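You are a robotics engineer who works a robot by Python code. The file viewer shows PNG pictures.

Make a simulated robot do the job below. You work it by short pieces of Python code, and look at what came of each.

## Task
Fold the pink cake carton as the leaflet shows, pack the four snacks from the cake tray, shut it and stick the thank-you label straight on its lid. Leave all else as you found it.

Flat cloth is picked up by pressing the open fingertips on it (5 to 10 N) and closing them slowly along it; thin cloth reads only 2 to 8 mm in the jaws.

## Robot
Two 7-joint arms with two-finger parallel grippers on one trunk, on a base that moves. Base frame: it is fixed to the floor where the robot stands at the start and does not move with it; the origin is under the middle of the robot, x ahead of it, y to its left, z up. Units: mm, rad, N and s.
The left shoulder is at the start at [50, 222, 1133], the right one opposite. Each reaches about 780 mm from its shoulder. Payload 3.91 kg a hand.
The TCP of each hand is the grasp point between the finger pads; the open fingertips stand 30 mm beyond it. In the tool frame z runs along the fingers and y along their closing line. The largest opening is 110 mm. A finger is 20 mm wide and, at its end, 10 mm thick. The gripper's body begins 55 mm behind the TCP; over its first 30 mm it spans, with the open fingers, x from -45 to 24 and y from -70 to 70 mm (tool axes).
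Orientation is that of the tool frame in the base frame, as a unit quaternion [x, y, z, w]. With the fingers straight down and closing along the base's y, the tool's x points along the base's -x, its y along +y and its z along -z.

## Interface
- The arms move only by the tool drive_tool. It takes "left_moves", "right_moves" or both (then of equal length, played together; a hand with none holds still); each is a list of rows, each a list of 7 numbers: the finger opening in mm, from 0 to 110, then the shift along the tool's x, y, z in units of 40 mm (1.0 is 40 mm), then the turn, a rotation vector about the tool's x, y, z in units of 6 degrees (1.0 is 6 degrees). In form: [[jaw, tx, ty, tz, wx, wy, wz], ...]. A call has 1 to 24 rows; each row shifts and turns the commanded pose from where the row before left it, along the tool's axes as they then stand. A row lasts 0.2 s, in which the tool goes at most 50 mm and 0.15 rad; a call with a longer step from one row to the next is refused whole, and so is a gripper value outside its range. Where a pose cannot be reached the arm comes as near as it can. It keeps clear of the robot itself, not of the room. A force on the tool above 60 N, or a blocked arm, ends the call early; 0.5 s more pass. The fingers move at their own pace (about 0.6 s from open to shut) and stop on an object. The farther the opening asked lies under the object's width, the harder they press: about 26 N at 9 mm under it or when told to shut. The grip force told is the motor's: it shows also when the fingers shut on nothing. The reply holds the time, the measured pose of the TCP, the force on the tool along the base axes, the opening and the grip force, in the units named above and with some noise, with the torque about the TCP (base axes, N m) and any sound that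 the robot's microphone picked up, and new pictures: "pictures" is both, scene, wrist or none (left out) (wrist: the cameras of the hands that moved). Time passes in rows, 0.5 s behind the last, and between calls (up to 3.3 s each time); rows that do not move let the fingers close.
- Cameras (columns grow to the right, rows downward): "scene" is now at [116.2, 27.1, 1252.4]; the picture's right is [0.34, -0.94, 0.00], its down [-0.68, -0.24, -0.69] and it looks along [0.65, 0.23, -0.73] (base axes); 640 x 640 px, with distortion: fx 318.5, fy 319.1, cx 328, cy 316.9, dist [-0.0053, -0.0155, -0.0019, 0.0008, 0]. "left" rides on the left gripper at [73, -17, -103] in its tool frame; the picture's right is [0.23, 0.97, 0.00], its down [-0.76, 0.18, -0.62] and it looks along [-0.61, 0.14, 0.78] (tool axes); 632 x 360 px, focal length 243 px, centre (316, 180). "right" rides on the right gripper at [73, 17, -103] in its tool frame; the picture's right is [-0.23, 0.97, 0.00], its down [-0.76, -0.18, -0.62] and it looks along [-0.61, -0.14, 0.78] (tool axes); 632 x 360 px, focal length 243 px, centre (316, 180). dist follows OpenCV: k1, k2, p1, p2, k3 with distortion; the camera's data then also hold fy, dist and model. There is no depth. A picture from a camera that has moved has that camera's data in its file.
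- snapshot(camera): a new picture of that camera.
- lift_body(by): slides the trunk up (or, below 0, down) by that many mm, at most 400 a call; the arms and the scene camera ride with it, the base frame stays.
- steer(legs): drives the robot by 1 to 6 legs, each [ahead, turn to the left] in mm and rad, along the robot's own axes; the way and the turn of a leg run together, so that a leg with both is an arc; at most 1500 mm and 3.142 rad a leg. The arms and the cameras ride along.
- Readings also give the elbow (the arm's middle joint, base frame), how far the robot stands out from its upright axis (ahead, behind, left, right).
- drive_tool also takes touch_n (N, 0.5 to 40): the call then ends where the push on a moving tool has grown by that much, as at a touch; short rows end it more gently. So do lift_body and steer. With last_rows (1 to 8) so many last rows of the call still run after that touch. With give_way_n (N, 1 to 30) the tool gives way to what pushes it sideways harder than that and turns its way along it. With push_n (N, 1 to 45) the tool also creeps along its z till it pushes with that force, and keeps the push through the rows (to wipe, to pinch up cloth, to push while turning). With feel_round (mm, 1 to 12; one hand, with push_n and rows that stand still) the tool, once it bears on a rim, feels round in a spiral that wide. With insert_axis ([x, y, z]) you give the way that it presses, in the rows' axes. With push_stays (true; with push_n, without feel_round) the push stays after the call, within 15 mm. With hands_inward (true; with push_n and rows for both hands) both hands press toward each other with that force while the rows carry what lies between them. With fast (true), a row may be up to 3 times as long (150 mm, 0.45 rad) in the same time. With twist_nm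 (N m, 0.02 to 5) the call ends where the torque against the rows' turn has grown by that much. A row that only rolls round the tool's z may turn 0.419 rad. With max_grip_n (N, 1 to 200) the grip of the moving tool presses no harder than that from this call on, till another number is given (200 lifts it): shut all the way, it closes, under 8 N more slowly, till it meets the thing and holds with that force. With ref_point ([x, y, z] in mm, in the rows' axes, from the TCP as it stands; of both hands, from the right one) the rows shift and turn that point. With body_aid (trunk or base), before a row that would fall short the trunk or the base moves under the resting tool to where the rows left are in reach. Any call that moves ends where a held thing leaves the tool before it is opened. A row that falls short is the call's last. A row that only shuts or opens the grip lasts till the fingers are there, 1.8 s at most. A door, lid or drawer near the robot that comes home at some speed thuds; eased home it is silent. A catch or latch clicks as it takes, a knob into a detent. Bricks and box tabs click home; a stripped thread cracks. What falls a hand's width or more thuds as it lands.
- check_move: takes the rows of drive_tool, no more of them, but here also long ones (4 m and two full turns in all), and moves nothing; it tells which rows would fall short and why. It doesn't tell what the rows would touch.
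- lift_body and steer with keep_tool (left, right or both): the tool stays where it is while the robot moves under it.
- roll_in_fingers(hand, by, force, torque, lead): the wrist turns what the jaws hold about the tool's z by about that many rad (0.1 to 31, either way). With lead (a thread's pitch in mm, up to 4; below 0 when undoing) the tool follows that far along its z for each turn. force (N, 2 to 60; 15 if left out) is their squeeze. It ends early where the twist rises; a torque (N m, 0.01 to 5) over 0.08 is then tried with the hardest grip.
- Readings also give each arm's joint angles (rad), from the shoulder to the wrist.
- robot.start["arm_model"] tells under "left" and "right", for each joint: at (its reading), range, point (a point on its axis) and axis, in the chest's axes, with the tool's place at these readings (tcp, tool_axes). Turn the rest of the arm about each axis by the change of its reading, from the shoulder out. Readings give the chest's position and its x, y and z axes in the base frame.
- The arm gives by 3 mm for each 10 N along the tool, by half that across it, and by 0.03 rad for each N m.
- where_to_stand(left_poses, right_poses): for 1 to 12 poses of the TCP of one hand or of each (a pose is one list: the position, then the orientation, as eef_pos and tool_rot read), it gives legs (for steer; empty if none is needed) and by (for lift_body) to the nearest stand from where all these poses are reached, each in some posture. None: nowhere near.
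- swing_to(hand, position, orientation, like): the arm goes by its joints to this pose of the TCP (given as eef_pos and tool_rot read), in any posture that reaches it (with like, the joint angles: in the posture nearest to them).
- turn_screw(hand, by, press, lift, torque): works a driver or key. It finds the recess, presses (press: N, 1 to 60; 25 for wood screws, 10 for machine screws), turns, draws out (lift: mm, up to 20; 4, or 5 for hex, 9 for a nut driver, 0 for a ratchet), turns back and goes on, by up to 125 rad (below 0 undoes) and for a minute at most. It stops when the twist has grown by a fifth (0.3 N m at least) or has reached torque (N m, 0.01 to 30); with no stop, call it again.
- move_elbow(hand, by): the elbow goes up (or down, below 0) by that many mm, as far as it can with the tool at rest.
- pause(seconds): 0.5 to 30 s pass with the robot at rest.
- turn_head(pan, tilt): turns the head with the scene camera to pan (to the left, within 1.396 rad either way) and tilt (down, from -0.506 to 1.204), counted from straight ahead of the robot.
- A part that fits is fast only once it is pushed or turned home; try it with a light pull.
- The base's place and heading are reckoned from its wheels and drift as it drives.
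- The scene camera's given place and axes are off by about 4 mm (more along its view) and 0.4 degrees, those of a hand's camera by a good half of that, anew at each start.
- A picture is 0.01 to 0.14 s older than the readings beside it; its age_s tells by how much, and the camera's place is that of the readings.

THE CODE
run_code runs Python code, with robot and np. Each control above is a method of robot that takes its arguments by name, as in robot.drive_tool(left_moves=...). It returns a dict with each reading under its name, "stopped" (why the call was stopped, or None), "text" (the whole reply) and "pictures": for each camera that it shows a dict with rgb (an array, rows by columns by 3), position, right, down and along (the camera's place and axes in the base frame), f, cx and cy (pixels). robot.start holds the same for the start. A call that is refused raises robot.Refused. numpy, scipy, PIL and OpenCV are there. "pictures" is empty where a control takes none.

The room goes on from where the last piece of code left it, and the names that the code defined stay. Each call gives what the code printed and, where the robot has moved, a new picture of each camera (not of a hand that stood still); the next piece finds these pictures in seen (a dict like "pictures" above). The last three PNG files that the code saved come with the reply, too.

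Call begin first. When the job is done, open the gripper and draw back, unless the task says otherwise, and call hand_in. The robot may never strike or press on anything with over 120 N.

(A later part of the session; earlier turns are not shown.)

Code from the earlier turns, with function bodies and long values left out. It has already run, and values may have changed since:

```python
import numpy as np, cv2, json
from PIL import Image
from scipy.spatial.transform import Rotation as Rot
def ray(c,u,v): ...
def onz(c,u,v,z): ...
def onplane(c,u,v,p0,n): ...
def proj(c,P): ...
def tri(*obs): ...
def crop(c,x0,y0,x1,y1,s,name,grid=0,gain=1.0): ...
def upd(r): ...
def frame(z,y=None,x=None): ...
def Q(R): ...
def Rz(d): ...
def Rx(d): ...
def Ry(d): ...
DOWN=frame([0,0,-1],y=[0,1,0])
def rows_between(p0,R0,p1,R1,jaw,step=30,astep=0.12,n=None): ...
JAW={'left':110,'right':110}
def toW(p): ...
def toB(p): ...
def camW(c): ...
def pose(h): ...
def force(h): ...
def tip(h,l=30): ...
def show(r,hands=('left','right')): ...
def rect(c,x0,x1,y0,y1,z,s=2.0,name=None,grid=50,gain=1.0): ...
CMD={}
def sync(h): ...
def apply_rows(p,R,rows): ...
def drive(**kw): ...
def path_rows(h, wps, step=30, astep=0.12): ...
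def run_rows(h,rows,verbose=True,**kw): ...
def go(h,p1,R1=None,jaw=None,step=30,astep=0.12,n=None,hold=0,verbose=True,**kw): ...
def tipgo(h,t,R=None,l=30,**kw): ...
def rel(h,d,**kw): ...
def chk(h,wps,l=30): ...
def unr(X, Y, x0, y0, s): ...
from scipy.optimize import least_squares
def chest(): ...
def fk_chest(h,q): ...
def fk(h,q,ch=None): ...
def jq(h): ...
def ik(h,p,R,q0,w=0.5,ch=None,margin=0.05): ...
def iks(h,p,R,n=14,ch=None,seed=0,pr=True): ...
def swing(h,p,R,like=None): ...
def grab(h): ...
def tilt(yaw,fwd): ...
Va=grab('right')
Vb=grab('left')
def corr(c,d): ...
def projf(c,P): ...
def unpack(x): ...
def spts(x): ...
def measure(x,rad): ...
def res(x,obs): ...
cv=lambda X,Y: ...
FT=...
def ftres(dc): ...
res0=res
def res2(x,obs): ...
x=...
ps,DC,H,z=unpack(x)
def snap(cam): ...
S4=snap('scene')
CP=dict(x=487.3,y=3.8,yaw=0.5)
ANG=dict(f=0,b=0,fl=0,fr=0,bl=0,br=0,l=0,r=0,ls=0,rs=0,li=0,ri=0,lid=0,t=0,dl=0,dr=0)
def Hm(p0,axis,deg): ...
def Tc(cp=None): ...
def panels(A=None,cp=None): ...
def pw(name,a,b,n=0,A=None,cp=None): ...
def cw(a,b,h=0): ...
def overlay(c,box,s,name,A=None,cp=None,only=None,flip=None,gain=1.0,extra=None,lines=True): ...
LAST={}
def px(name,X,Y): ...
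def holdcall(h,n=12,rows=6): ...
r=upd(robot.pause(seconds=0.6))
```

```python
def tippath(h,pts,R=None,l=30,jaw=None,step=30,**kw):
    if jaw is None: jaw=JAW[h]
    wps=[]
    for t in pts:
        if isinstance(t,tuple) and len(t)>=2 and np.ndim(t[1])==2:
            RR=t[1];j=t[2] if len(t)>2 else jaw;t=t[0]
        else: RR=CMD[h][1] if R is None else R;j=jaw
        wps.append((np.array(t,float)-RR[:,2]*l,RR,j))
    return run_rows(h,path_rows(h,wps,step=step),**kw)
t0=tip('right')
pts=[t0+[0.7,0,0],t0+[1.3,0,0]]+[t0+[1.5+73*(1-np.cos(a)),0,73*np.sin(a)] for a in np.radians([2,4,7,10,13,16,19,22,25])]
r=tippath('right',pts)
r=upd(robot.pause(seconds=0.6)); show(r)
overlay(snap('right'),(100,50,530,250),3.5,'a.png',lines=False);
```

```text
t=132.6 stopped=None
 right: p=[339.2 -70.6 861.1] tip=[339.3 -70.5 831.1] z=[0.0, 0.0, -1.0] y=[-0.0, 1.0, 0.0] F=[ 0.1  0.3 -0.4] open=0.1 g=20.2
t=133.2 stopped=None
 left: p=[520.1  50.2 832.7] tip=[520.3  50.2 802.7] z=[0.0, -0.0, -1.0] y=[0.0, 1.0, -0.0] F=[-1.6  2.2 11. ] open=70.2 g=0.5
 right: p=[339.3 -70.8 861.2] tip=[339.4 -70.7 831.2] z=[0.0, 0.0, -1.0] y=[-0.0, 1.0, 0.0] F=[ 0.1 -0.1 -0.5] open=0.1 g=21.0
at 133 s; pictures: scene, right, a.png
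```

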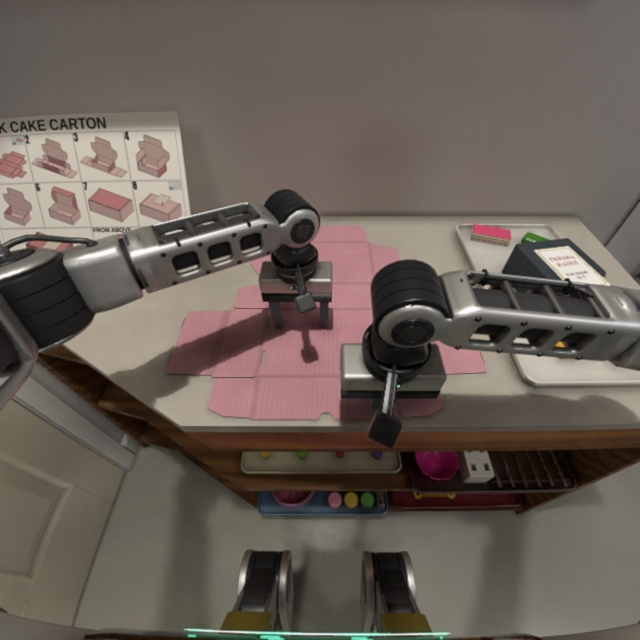

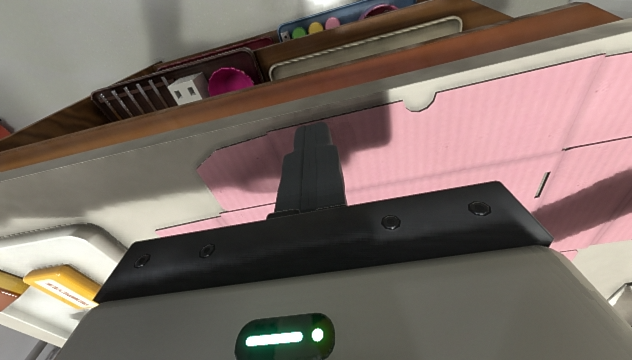

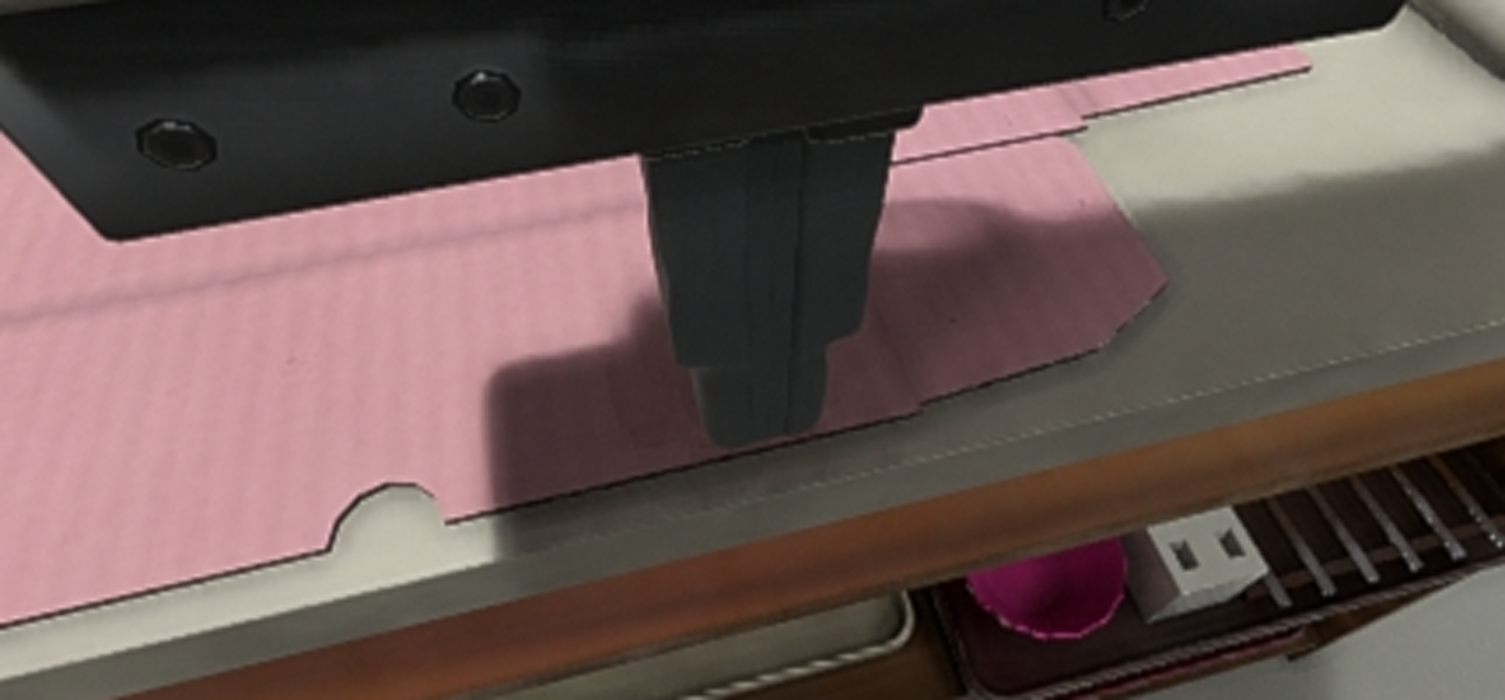

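```python
def fmean(h,s=0.6):
    upd(robot.pause(seconds=s)); return force(h)
r=tipgo('right',[326,-70,812],DOWN,verbose=False)
r=tipgo('right',[326,-70,797],DOWN,step=1.5,touch_n=2.5,verbose=False); print(tip('right'))
r=rel('right',[0,0,-0.5],verbose=False); print(tip('right'),fmean('right'))
for i in range(10):
    r=rel('right',[1,0,0],verbose=False); F=fmean('right'); print(CMD['right'][0]-[0,0,30],tip('right'),F)
    if F[0]<-4: break
```

```text
[326.6 -70.1 800.1]
[326.9 -70.  799.9] [-0.5  0.5  1.5]
[327.6 -70.2 799.7] [327.1 -70.6 800.1] [-1.9  0.1  2. ]
[328.6 -70.2 799.7] [327.3 -70.5 800.1] [-1.8  0.4  2.2]
[329.6 -70.2 799.7] [330.5 -69.9 800.1] [-0.8 -0.6  1.5]
[330.5 -69.9 799.7] [330.  -69.  799.9] [-0.4 -0.4  2.2]
[331.5 -69.9 799.7] [330.5 -69.1 799.9] [-2.7  0.5  1.8]
[332.5 -69.9 799.7] [331.5 -70.  800.3] [-3.9 -0.3  3.1]
[333.5 -69.9 799.7] [333.8 -70.8 800.2] [-4.7 -1.5  2.8]
at 145 s; pictures: scene, right
```

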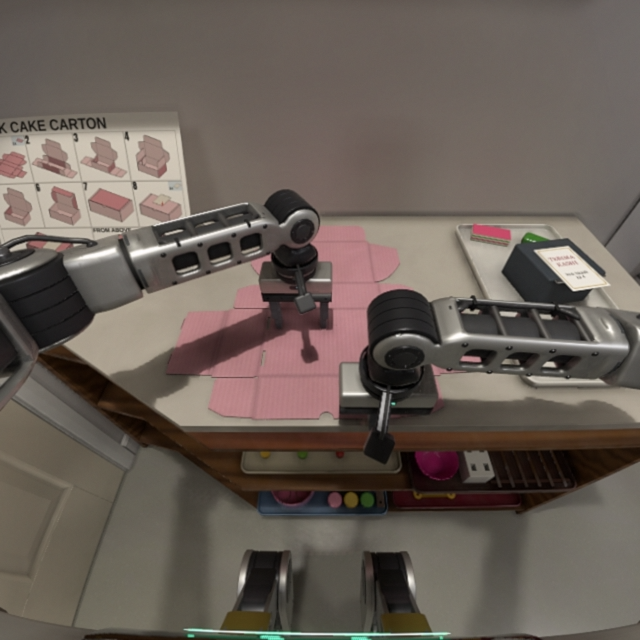

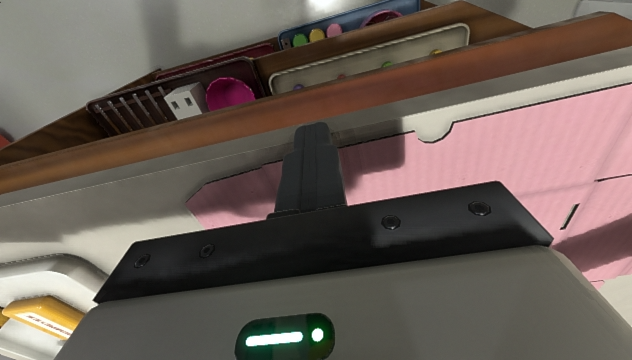

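```python
ims=[]
for d in [[1,0,0],[0,0,1.5],[0.2,0,1.5],[0.2,0,1.5],[0.3,0,2],[0.4,0,2],[0.5,0,3]]:
    r=rel('right',d,verbose=False); F=fmean('right'); print(CMD['right'][0]-[0,0,30],tip('right'),F,force('left'))
    ims.append(overlay(snap('right'),(170,90,470,190),2.5,'x.png',lines=False))
Image.fromarray(np.vstack([np.hstack(ims[0:2]),np.hstack(ims[2:4]),np.hstack(ims[5:7])])).save('a.png')
```

```text
[334.5 -69.9 799.7] [333.9 -70.9 800.2] [-6.3 -1.4  3.5] [ 0.6 -0.5 12.9]
[334.5 -69.9 801.2] [333.  -70.7 799.8] [-4.6 -1.1 -1.1] [ 1.7  0.3 12.6]
[334.7 -69.9 802.7] [334.6 -72.1 800.4] [-4.7 -1.3  0.1] [ 2.2  0.5 11.9]
[334.9 -69.9 804.2] [334.3 -70.4 803.4] [-3.3 -1.4 -1. ] [ 1.  -0.8 11.3]
[335.2 -69.9 806.2] [333.3 -71.8 804.8] [-3.3 -0.1 -1.4] [ 0.9 -0.5 12. ]
[335.9 -70.  808. ] [337.3 -70.5 807.8] [0.2 0.4 0.4] [ 1.1 -0.9 11.5]
[336.8 -70.2 810.6] [337.9 -70.9 809.3] [ 0.9 -0.4 -0.8] [ 1.4  0.1 13. ]
at 153 s; pictures: scene, right, x.png, a.png
```

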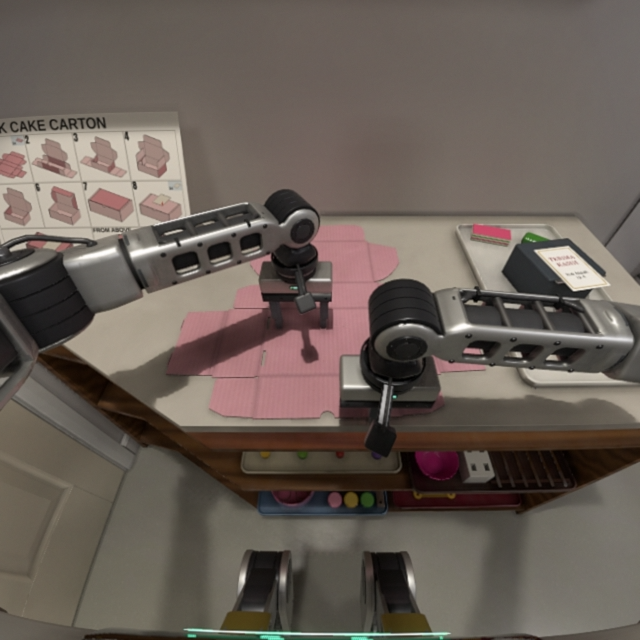

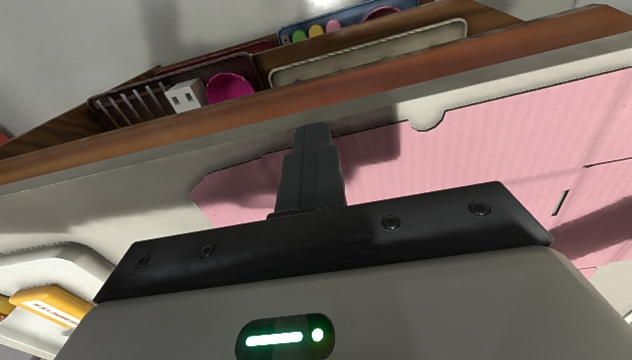

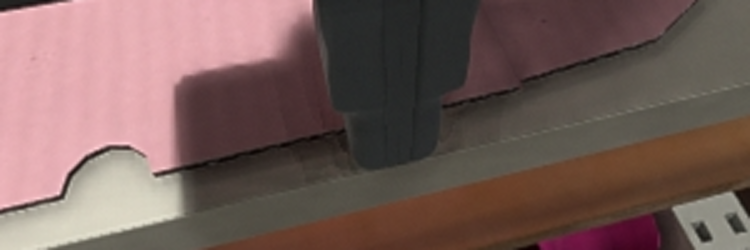

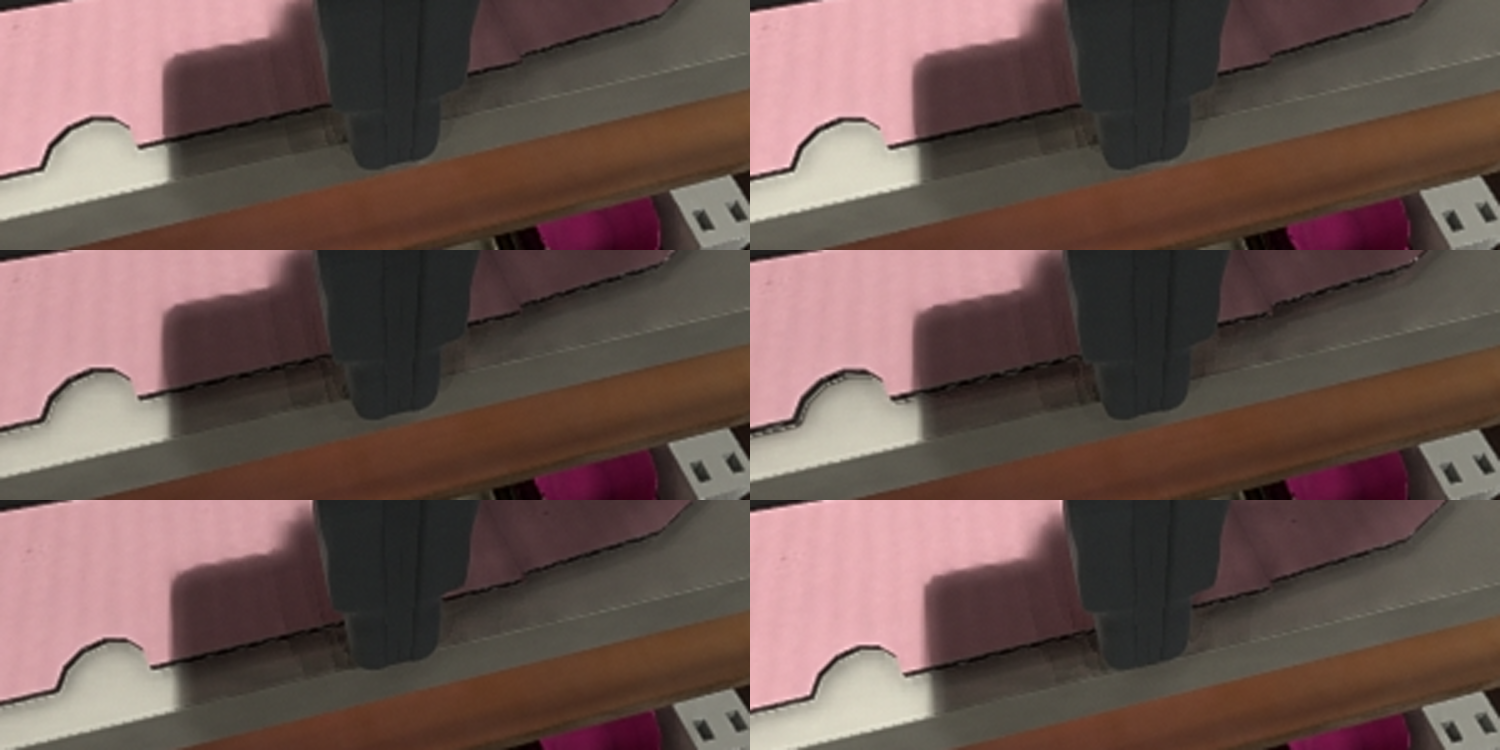

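```python
r=holdcall('left',25,5)
r=tipgo('right',[326,-70,812],DOWN,verbose=False)
r=tipgo('right',[328,-70,797],DOWN,step=1.5,touch_n=2.5,verbose=False); print(tip('right'))
r=rel('right',[0,0,-0.7],verbose=False); print(tip('right'),fmean('right'))
for i in range(12):
    r=rel('right',[1.2,0,0],verbose=False); F=fmean('right'); print(CMD['right'][0]-[0,0,30],tip('right'),F)
    if F[0]<-7.5: break
t0=CMD['right'][0]-[0,0,30]
pts=[t0+[70*(1-np.cos(a)),0,70*np.sin(a)] for a in np.radians([6,14,22,30,38])]
r=tippath('right',pts)
overlay(snap('right'),(100,50,530,250),3.5,'a.png',lines=False);
```

```text
t=154.3 stopped=None
 left: p=[520.5  49.7 833.1] tip=[520.7  49.7 803.1] z=[0.01, -0.0, -1.0] y=[-0.0, 1.0, -0.0] F=[-1.3  1.  24.7] open=70.1 g=0.1
[328.1 -68.8 799.8]
[328.1 -68.8 799.8] [-0.  -0.4  1.7]
[328.9 -68.8 799.4] [328.  -69.5 800.1] [-0.3  0.4  1.2]
[330.1 -69.2 799.4] [330.1 -70.4 799.4] [-0.8 -0.4  1.1]
[331.3 -69.2 799.4] [331.2 -70.3 800. ] [-0.2  0.4  1.2]
[332.2 -69.5 799.6] [331.5 -70.1 800.5] [-1.   0.4  0.1]
[333.  -69.6 799.8] [332.5 -69.7 799.5] [-0.7 -0.6  0.4]
[334.1 -69.8 799.9] [334.2 -70.1 800.4] [ 0.  -0.7  0.7]
[335.3 -69.8 799.9] [334.3 -70.1 800.4] [-2.  -0.2  0.5]
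[336.5 -69.8 799.9] [334.2 -69.6 799.8] [-5.2 -0.8  1.8]
[337.7 -69.8 799.9] [334.3 -69.6 799.8] [-6.8  0.6  1. ]
[338.9 -69.8 799.9] [334.3 -69.7 799.8] [-7.4 -1.2  2.6]
[340.1 -69.8 799.9] [335.3 -70.8 798.9] [-11.1  -2.5   1.6]
t=171.1 stopped=None
 right: p=[355.2 -68.5 872.9] tip=[355.2 -68.5 842.9] z=[0.0, 0.0, -1.0] y=[-0.0, 1.0, 0.0] F=[ 0.2 -0.   0.9] open=0.1 g=20.5
at 171 s; pictures: scene, right, a.png
```

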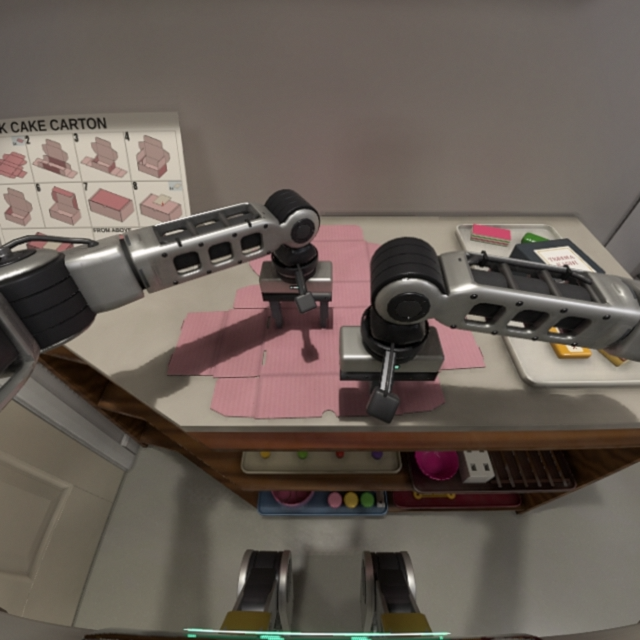

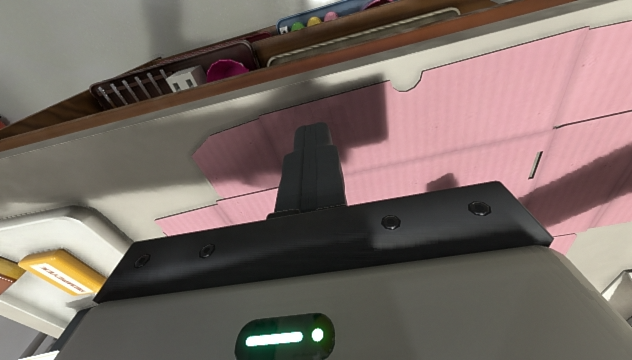

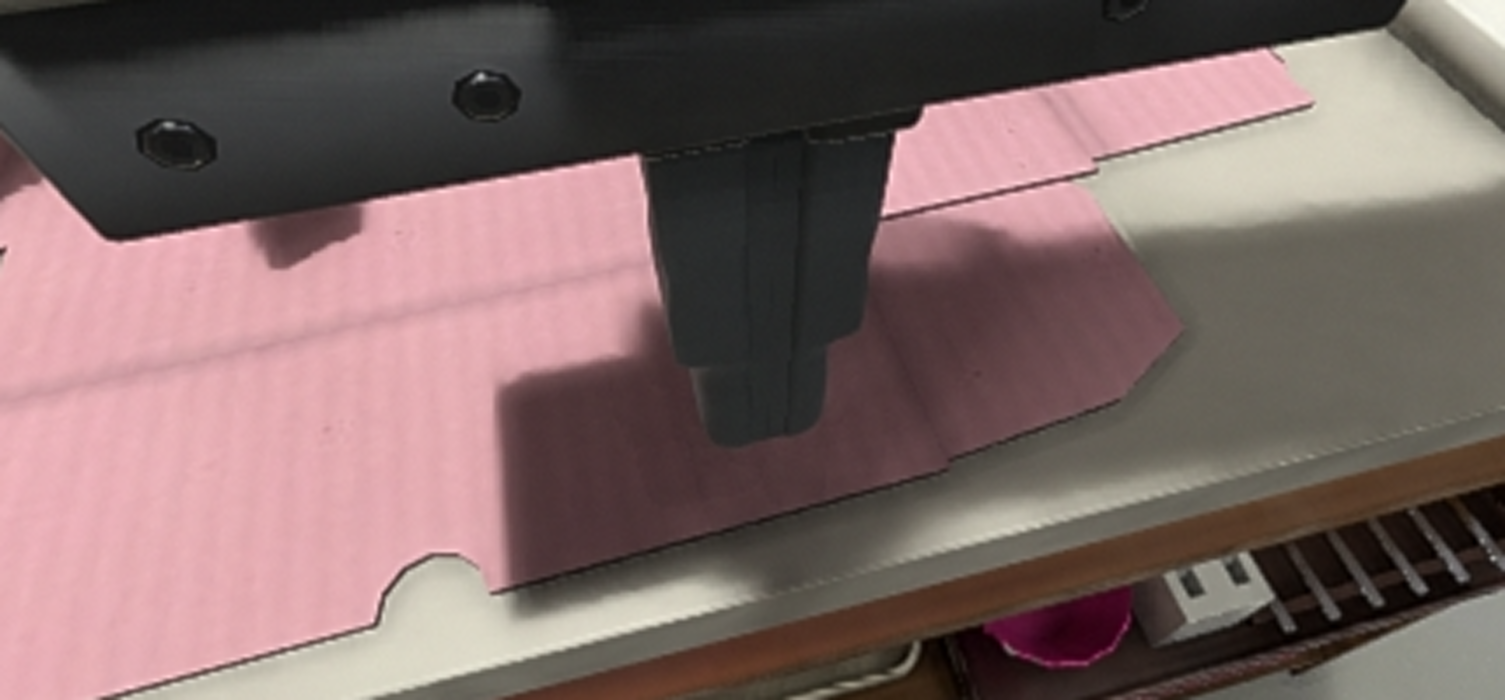

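```python
def pinkpts(c,box=None,thr=None):
    a=cv2.GaussianBlur(c['rgb'].astype(np.float32),(0,0),0.6);s=a.sum(2)+30
    k=(a[...,0]-a[...,1])/s*3; kb=(a[...,2]-a[...,1])/s*3
    up=3;K=cv2.resize(k,None,fx=up,fy=up,interpolation=cv2.INTER_LINEAR);KB=cv2.resize(kb,None,fx=up,fy=up)
    m=((K>(thr or 0.19))&(KB>-0.06)).astype(np.uint8)
    cs,_=cv2.findContours(m,cv2.RETR_LIST,cv2.CHAIN_APPROX_NONE)
    P=np.concatenate([q[:,0] for q in cs if len(q)>60])[::4]
    P=(P+.5)/up-.5
    H_,W_=k.shape;P=P[(P[:,0]>3)&(P[:,1]>3)&(P[:,0]<W_-4)&(P[:,1]<H_-4)]
    if box: P=P[(P[:,0]>box[0])&(P[:,1]>box[1])&(P[:,0]<box[2])&(P[:,1]<box[3])]
    return P
def segs(c,A,cp,only=None):
    S=[]
    for k,(T,poly) in panels(A,cp).items():
        if only and k not in only: continue
        Pw=np.c_[np.array(poly),np.full(len(poly),0.6),np.ones(len(poly))]@T.T;Pw=Pw[:,:3]
        ok=(Pw-c['position'])@c['along']>15;u=projf(c,Pw)
        for i in range(len(u)):
            j=(i+1)%len(u)
            if ok[i] and ok[j]: S.append(np.r_[u[i],u[j]])
    return np.array(S)
def pdist(P,S):
    a=S[:,:2];d=S[:,2:]-a;t=np.clip(((P[:,None]-a)*d).sum(2)/((d*d).sum(1)+1e-9),0,1)
    return np.linalg.norm(P[:,None]-a-t[...,None]*d,axis=2).min(1)
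def fit(cams,free=('x','y','yaw'),gates=(10,5,3,2),only=None,apply=True):
    Ps=[pinkpts(c) for c in cams]
    def st(v):
        A=dict(ANG);cp=dict(CP)
        for k,w in zip(free,v): (A if k in ANG else cp)[k]=float(w)
        return A,cp
    v=np.array([ANG[k] if k in ANG else CP.get(k,0) for k in free],float);v0=v.copy()
    for g in gates:
        sel=[P[pdist(P,segs(c,*st(v),only))<g] for c,P in zip(cams,Ps)]
        f=lambda v:np.r_[np.concatenate([pdist(P,segs(c,*st(v),only)) for c,P in zip(cams,sel) if len(P)]),(v-v0)*0.05]
        s=least_squares(f,v,loss='soft_l1',f_scale=0.7,diff_step=None,max_nfev=25,x_scale=1.0);v=s.x
    A,cp=st(v)
    print({k:round(float(w),1) for k,w in zip(free,v)},'n',[len(q) for q in sel],'of',[len(q) for q in Ps],'med',round(float(np.median(s.fun)),2))
    if apply: ANG.update(A);CP.update(cp)
r=tipgo('right',[330,-250,900],DOWN,verbose=False)
sync('left')
r=rel('left',[0,0,8],verbose=False); r=rel('left',[0,0,25])
c=snap('scene');fit([c],('x','y','yaw','f'))
r=tipgo('left',[520,5,830],DOWN,jaw=110,verbose=False)
r=tipgo('left',[520,5,806],DOWN,verbose=False)
r=holdcall('left',8,5)
p0,R0=CMD['left']
r=run_rows('left',rows_between(p0,R0,p0+[-42,0,0],Rz(-CP['yaw'])@R0,110,n=8),push_n=8,push_stays=True)
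c=snap('scene');CP['x']-=42;CP['yaw']=0;fit([c],('x','y','yaw','f'))
overlay(c,(150,220,500,470),4,'a.png');
```

```text
!! resync left [ -0.1   0.1 -10.8] 0.004
t=175.3 stopped=None
 left: p=[521.1  49.2 852.5] tip=[521.1  49.1 822.5] z=[-0.0, -0.0, -1.0] y=[-0.0, 1.0, -0.0] F=[-0.4 -0.7  0.5] open=70.1 g=0.0
{'x': 490.2, 'y': 3.1, 'yaw': 2.1, 'f': 0.4} n [791] of [2232] med 0.25
t=178.1 stopped=None
 left: p=[518.5   5.3 832.9] tip=[518.6   5.3 802.9] z=[0.0, -0.0, -1.0] y=[0.0, 1.0, -0.0] F=[-1.9  2.9  7.9] open=109.7 g=0.1
t=180.2 stopped=None
 left: p=[477.3   5.3 831.9] tip=[477.4   5.3 801.9] z=[0.0, -0.0, -1.0] y=[0.03, 1.0, -0.0] F=[3.1 1.  7.3] open=109.7 g=0.0
{'x': 453.5, 'y': 2.2, 'yaw': -4.0, 'f': -18.7} n [326] of [2630] med 0.82
at 180 s; pictures: scene, right, left, a.png
```

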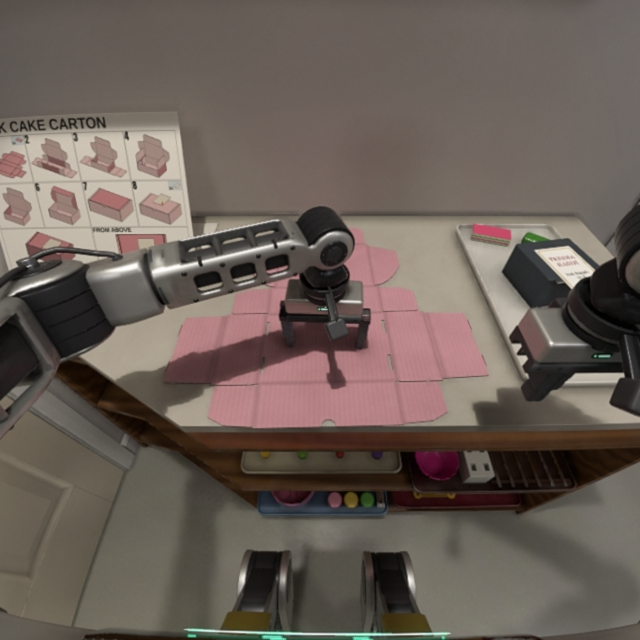

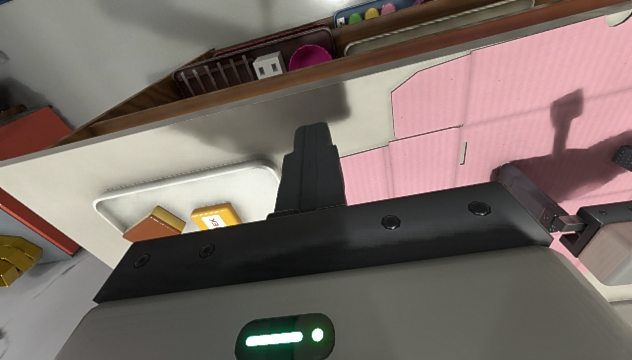

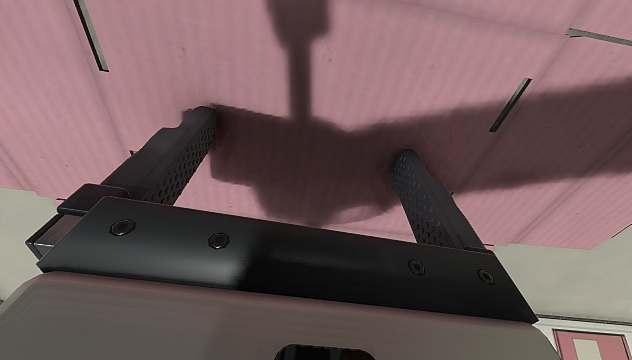

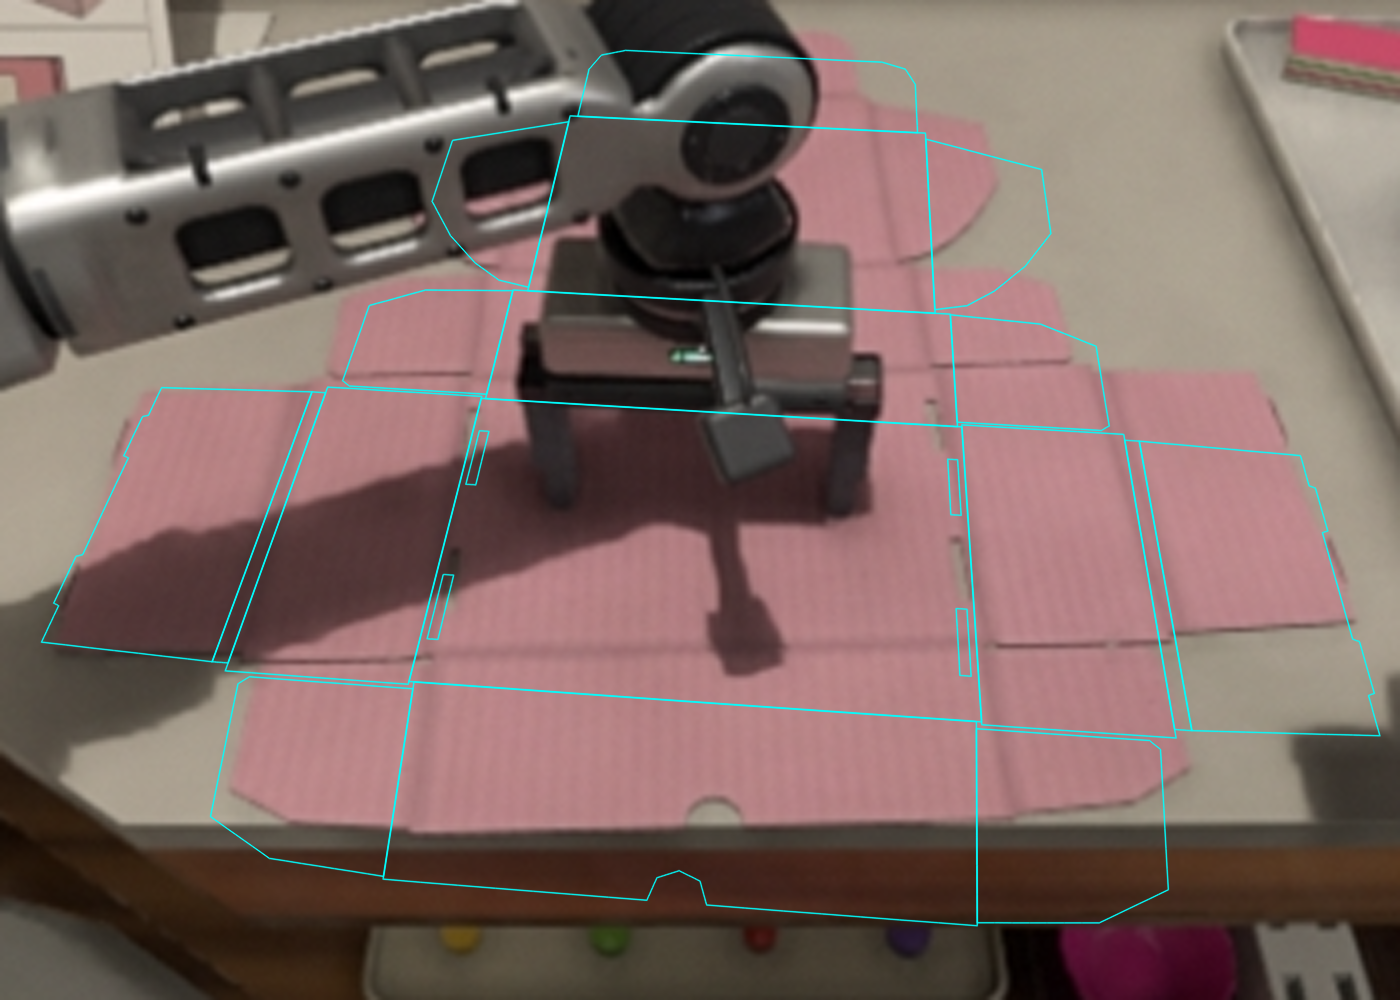

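```python
CP.update(x=478,y=3,yaw=2);ANG['f']=0
fit([c],('x','y','yaw'))
overlay(c,(150,220,500,470),4,'a.png');
```

```text
{'x': 475.9, 'y': 3.0, 'yaw': 1.9} n [781] of [2630] med 0.31
at 180 s; pictures: a.png
```

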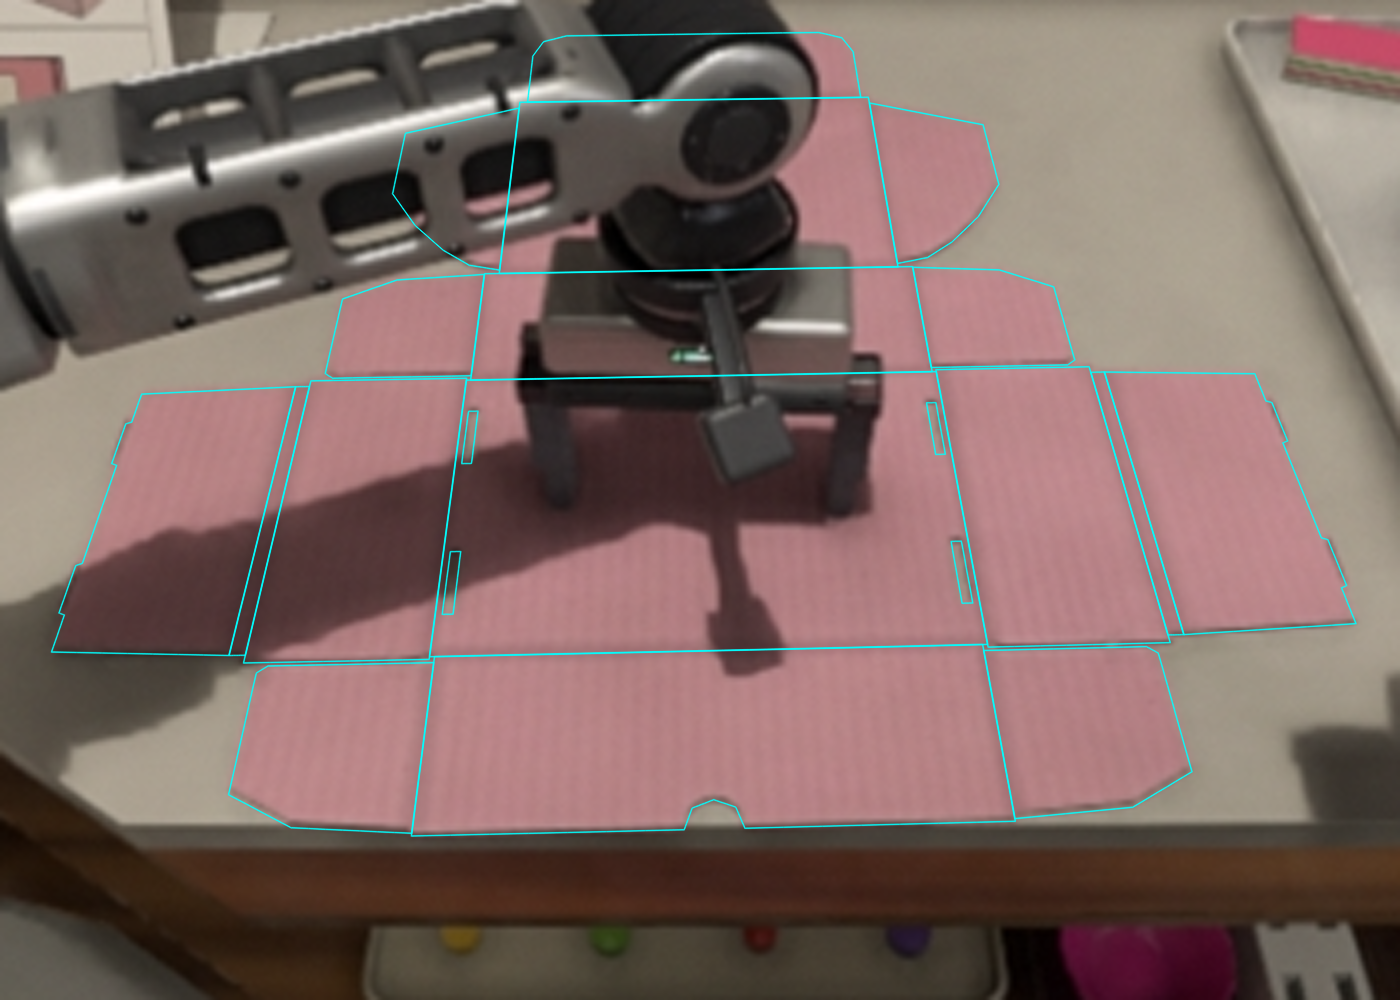

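```python
def release(h,up=25):
    sync(h); r=rel(h,[0,0,12],verbose=False,hold=1); sync(h)
    if up>12: r=rel(h,[0,0,up-12],verbose=False)
    return r
def both(tl,tr,Rl=None,Rr=None,jl=None,jr=None,step=25,l=30,hold=0,verbose=True,**kw):
    Rl=CMD['left'][1] if Rl is None else Rl;Rr=CMD['right'][1] if Rr is None else Rr
    jl=JAW['left'] if jl is None else jl;jr=JAW['right'] if jr is None else jr
    pl=np.array(tl,float)-l*Rl[:,2];pr=np.array(tr,float)-l*Rr[:,2]
    n=max(len(rows_between(*CMD['left'],pl,Rl,jl,step)),len(rows_between(*CMD['right'],pr,Rr,jr,step)))
    a=rows_between(*CMD['left'],pl,Rl,jl,n=n)+[[float(jl)]+[0]*6]*hold;b=rows_between(*CMD['right'],pr,Rr,jr,n=n)+[[float(jr)]+[0]*6]*hold
    while a:
        r=drive(left_moves=a[:24],right_moves=b[:24],**kw);a=a[24:];b=b[24:]
        if r['stopped']: break
    if verbose: show(r)
    return r
def ctip(h,l=30): return CMD[h][0]+l*CMD[h][1][:,2]
release('left',40)
r=both(cw(95,228,40),cw(95,-228,40),DOWN,DOWN,0,0,hold=2)
r=both(cw(95,228,6),cw(95,-228,6),hold=1,step=15,verbose=False)
for h in('left','right'):
    r=rel(h,[0,0,-9],step=1.5,touch_n=2.5,verbose=False); r=rel(h,[0,0,-0.3],verbose=False); print(h,tip(h),fmean(h))
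tl,tr=ctip('left'),ctip('right')
r=both([447+69+10,tl[1],tl[2]],[447+69+10,tr[1],tr[2]],step=6)
c=snap('scene');CP.update(x=447,yaw=0);fit([c],('x','y','yaw'))
overlay(c,(150,220,500,470),4,'a.png');
```

```text
t=184.9 stopped=None
 left: p=[564.2 233.9 871.1] tip=[564.1 234.  841.1] z=[-0.0, 0.0, -1.0] y=[0.01, 1.0, 0.0] F=[ 0.2  0.9 -0.8] open=0.0 g=19.1
 right: p=[ 579.4 -221.3  868.2] tip=[ 579.3 -221.3  838.2] z=[-0.0, -0.0, -1.0] y=[-0.0, 1.0, -0.0] F=[-0.3 -0.2  0. ] open=0.1 g=20.6
left [565.9 234.3 800.3] [0.2 0.9 0.4]
right [ 579.5 -222.1  798.8] [ 0.1 -0.1 -0.3]
t=193.6 stopped=None
 left: p=[526.1 235.5 830.8] tip=[526.  235.5 800.8] z=[-0.0, 0.0, -1.0] y=[0.01, 1.0, 0.0] F=[0.7 0.3 0.5] open=0.0 g=19.2
 right: p=[ 527.6 -222.3  829.3] tip=[ 527.6 -222.4  799.3] z=[-0.0, -0.0, -1.0] y=[-0.0, 1.0, -0.0] F=[ 2.8 -0.4  3.6] open=0.1 g=20.8
{'x': 446.1, 'y': 5.7, 'yaw': -0.0} n [827] of [2242] med 0.28
at 194 s; pictures: scene, right, left, a.png
```

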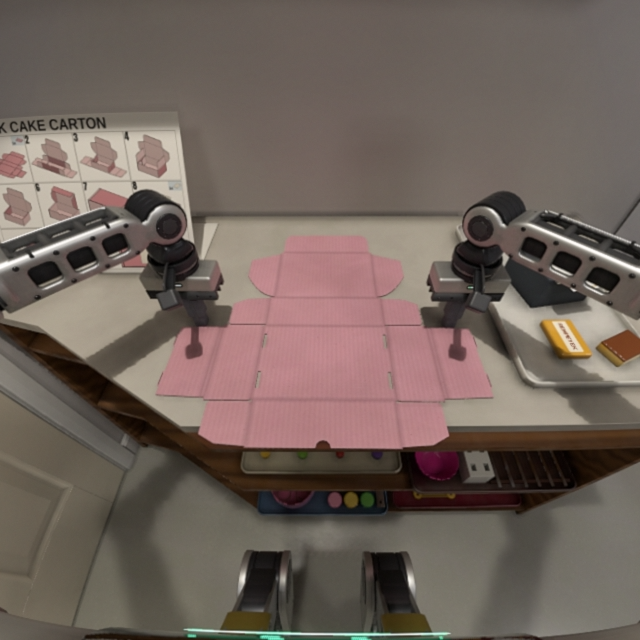

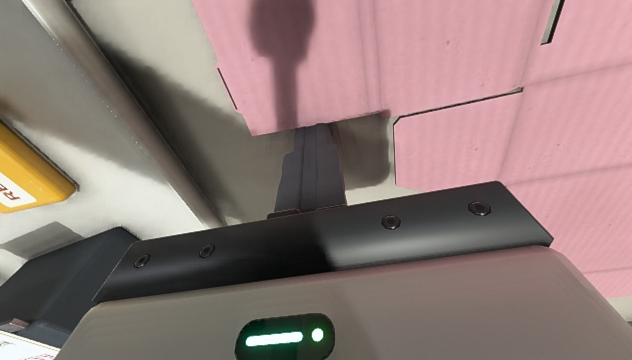

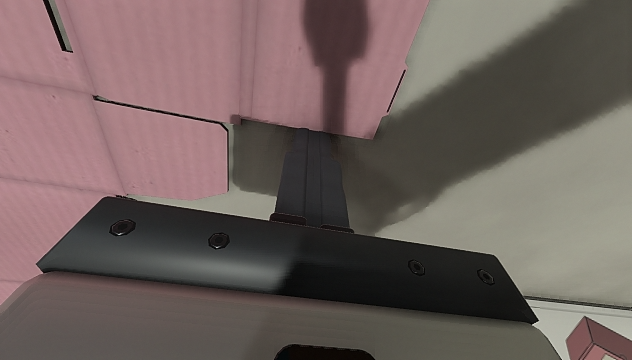

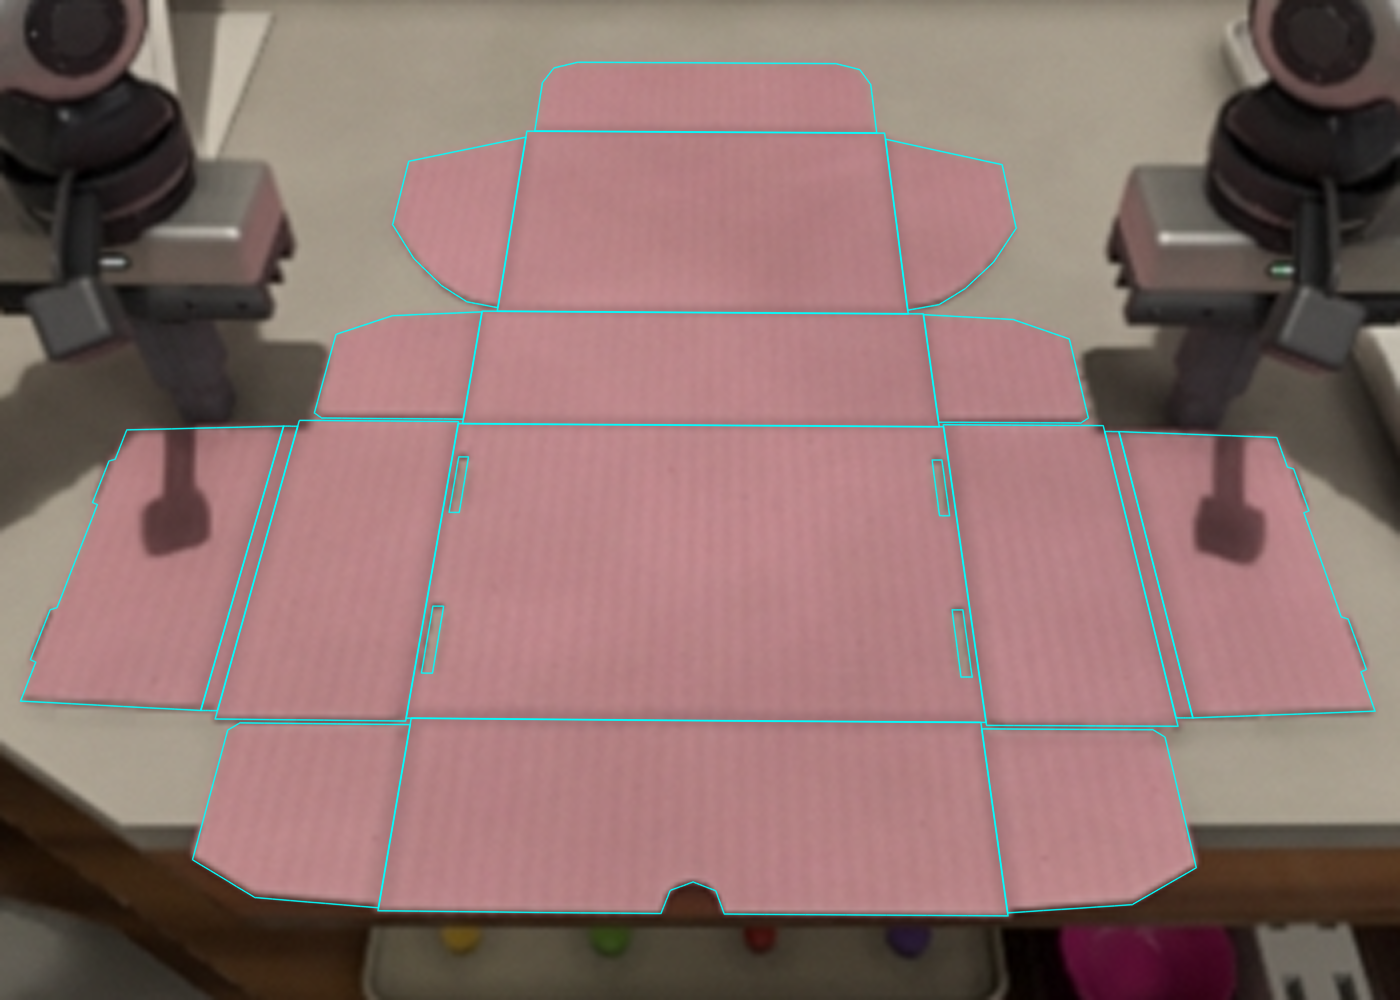

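```python
def aim(az,el,flip=False):
    # fingers point along azimuth az (deg from +x), el deg below level; camera underneath unless flip
    R=Rz(az)@Ry(-(90-el))@DOWN
    return R@Rz(180) if flip else R
def hold(h,a,b,R=None,jaw=None,n=15,dz=0):
    R=Rz(CP['yaw'])@DOWN if R is None else R
    tipgo(h,cw(a,b,30+dz),R,jaw=jaw,verbose=False); tipgo(h,cw(a,b,6+dz),R,verbose=False)
    return holdcall(h,n,5)
r=both(ctip('left')+[5,0,50],ctip('right')+[5,0,50],verbose=False)
r=hold('left',40,45,jaw=70)
Rf=aim(35,45)
chk('right',[([330,-150,880],Rf),([275,-65,830],Rf),([285,-60,775],Rf),([308,-55,782],Rf),([390,-55,850],Rf)])
```

```text
t=198.4 stopped=None
 left: p=[485.1  50.4 833.7] tip=[485.1  50.4 803.7] z=[0.0, 0.0, -1.0] y=[-0.0, 1.0, 0.0] F=[-2.6  3.4 14.2] open=69.7 g=0.1
right hand would fall short: row 4, 5, 6, 7, 8, 9, 10, 11, 12, 13, 14, 15, 16, 17 (row 4: joint 4 at its end (1 is at the shoulder); short by 57.0 mm and 0.244 rad; another posture of the arm reaches the last pose; with body_aid the robot looks for a place from which the rows are in reach)
at 198 s; pictures: scene, right, left
```

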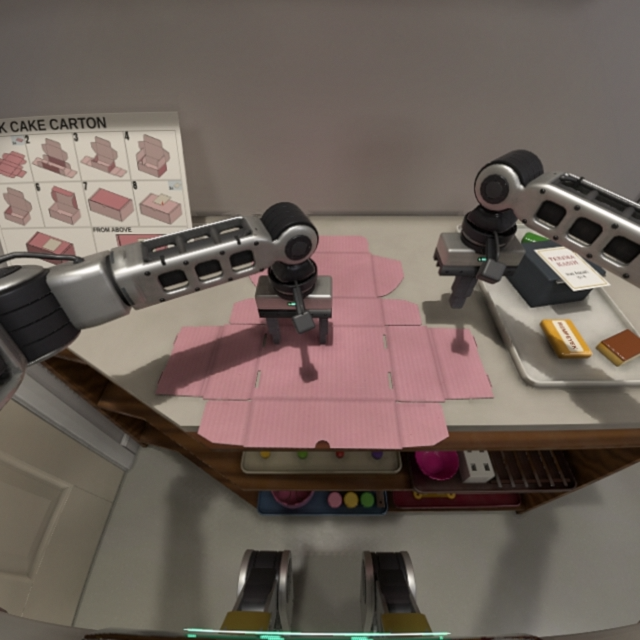

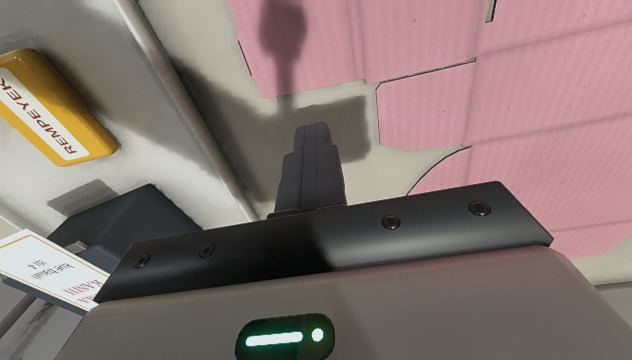

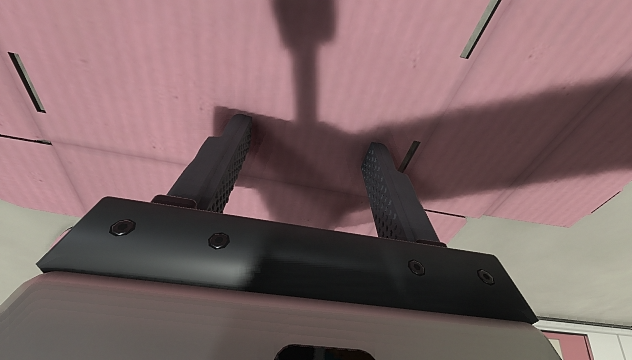

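```python
release('left',20)
def lift(by,**kw):
    r=upd(robot.lift_body(by=by,**kw)); sync('left');sync('right'); show(r); print(toW(r['chest position']),r['trunk travel left (down, up)']); return r
lift(90,keep_tool='both')
Rf=aim(35,50)
chk('right',[([330,-150,860],Rf),([275,-65,830],Rf),([285,-60,775],Rf),([308,-55,782],Rf),([390,-55,850],Rf)])
```

```text
!! resync left [-0.7 -0.  -7.5] 0.004
t=201.7 stopped=None
 left: p=[485.6  50.2 845.9] tip=[485.5  50.3 815.9] z=[-0.0, 0.0, -1.0] y=[-0.0, 1.0, 0.0] F=[ 0.   0.1 -0.2] open=70.3 g=0.1
 right: p=[ 529.9 -221.6  879.9] tip=[ 529.8 -221.5  849.9] z=[-0.0, 0.0, -1.0] y=[-0.0, 1.0, 0.0] F=[0.2 0.8 0.9] open=0.1 g=19.7
[  22.1   -0.4 1219.7] [-464.0, 18.0]
right hand would fall short: row 8, 9 (row 8: the arm would meet the robot's body; short by 7.0 mm and 0.0 rad; another posture of the arm reaches the last pose; with body_aid the robot looks for a place from which the rows are in reach)
at 202 s; pictures: scene, left
```

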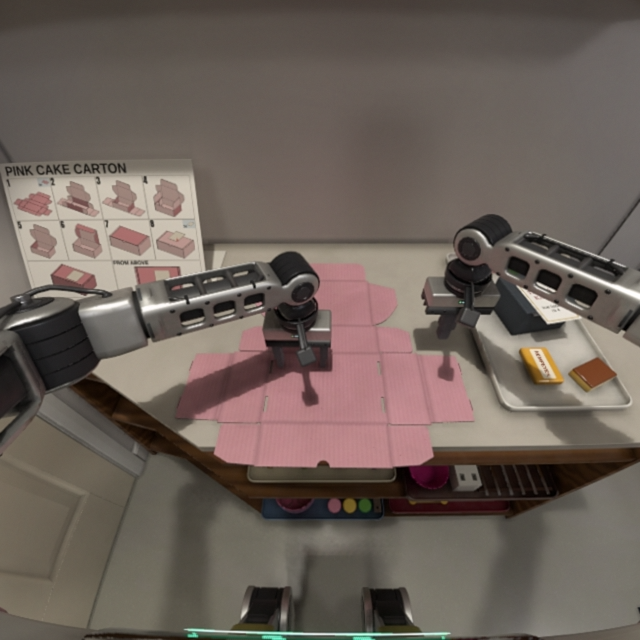

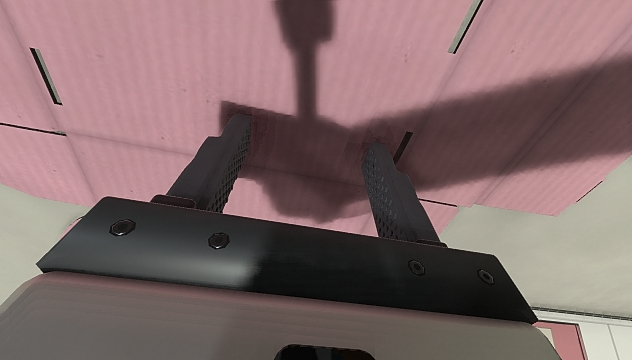

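```python
r=hold('left',40,45,jaw=70)
Rf=aim(42,50)
W_=[([330,-150,860],Rf),([280,-75,825],Rf),([282,-70,778],Rf),([308,-65,781],Rf)]
t=chk('right',W_+[([390,-55,850],Rf)])
if t.startswith('every'):
    r=tippath('right',W_[:2]); r=tippath('right',W_[2:],step=10,touch_n=5)
overlay(snap('right'),(100,50,530,250),3.5,'a.png',lines=False);
```

```text
t=204.0 stopped=None
 left: p=[485.6  52.1 833.5] tip=[485.8  52.1 803.5] z=[0.01, -0.0, -1.0] y=[-0.0, 1.0, -0.0] F=[-3.4  3.9 15. ] open=70.3 g=0.1
every row is in reach
t=207.8 stopped=None
 right: p=[268.6 -87.4 846.6] tip=[283.  -74.8 823.5] z=[0.48, 0.42, -0.77] y=[-0.67, 0.75, -0.01] F=[0.7 0.3 0.3] open=0.1 g=20.4
t=211.2 stopped=stopped in row 8 (right hand): the force on the tool changed by as much as was asked; the commanded pose now lies on the row's line, as far along as the tool got
 right: p=[282.9 -80.3 804.1] tip=[297.2 -67.4 781.1] z=[0.48, 0.43, -0.77] y=[-0.67, 0.74, 0.0] F=[ 0.   0.5 -0.6] open=0.1 g=20.1
  >> stopped in row 8 (right hand): the force on the tool changed by as much as was asked; the commanded pose now lies on the row's line, as far along as the tool got
at 211 s; pictures: scene, right, left, a.png
```

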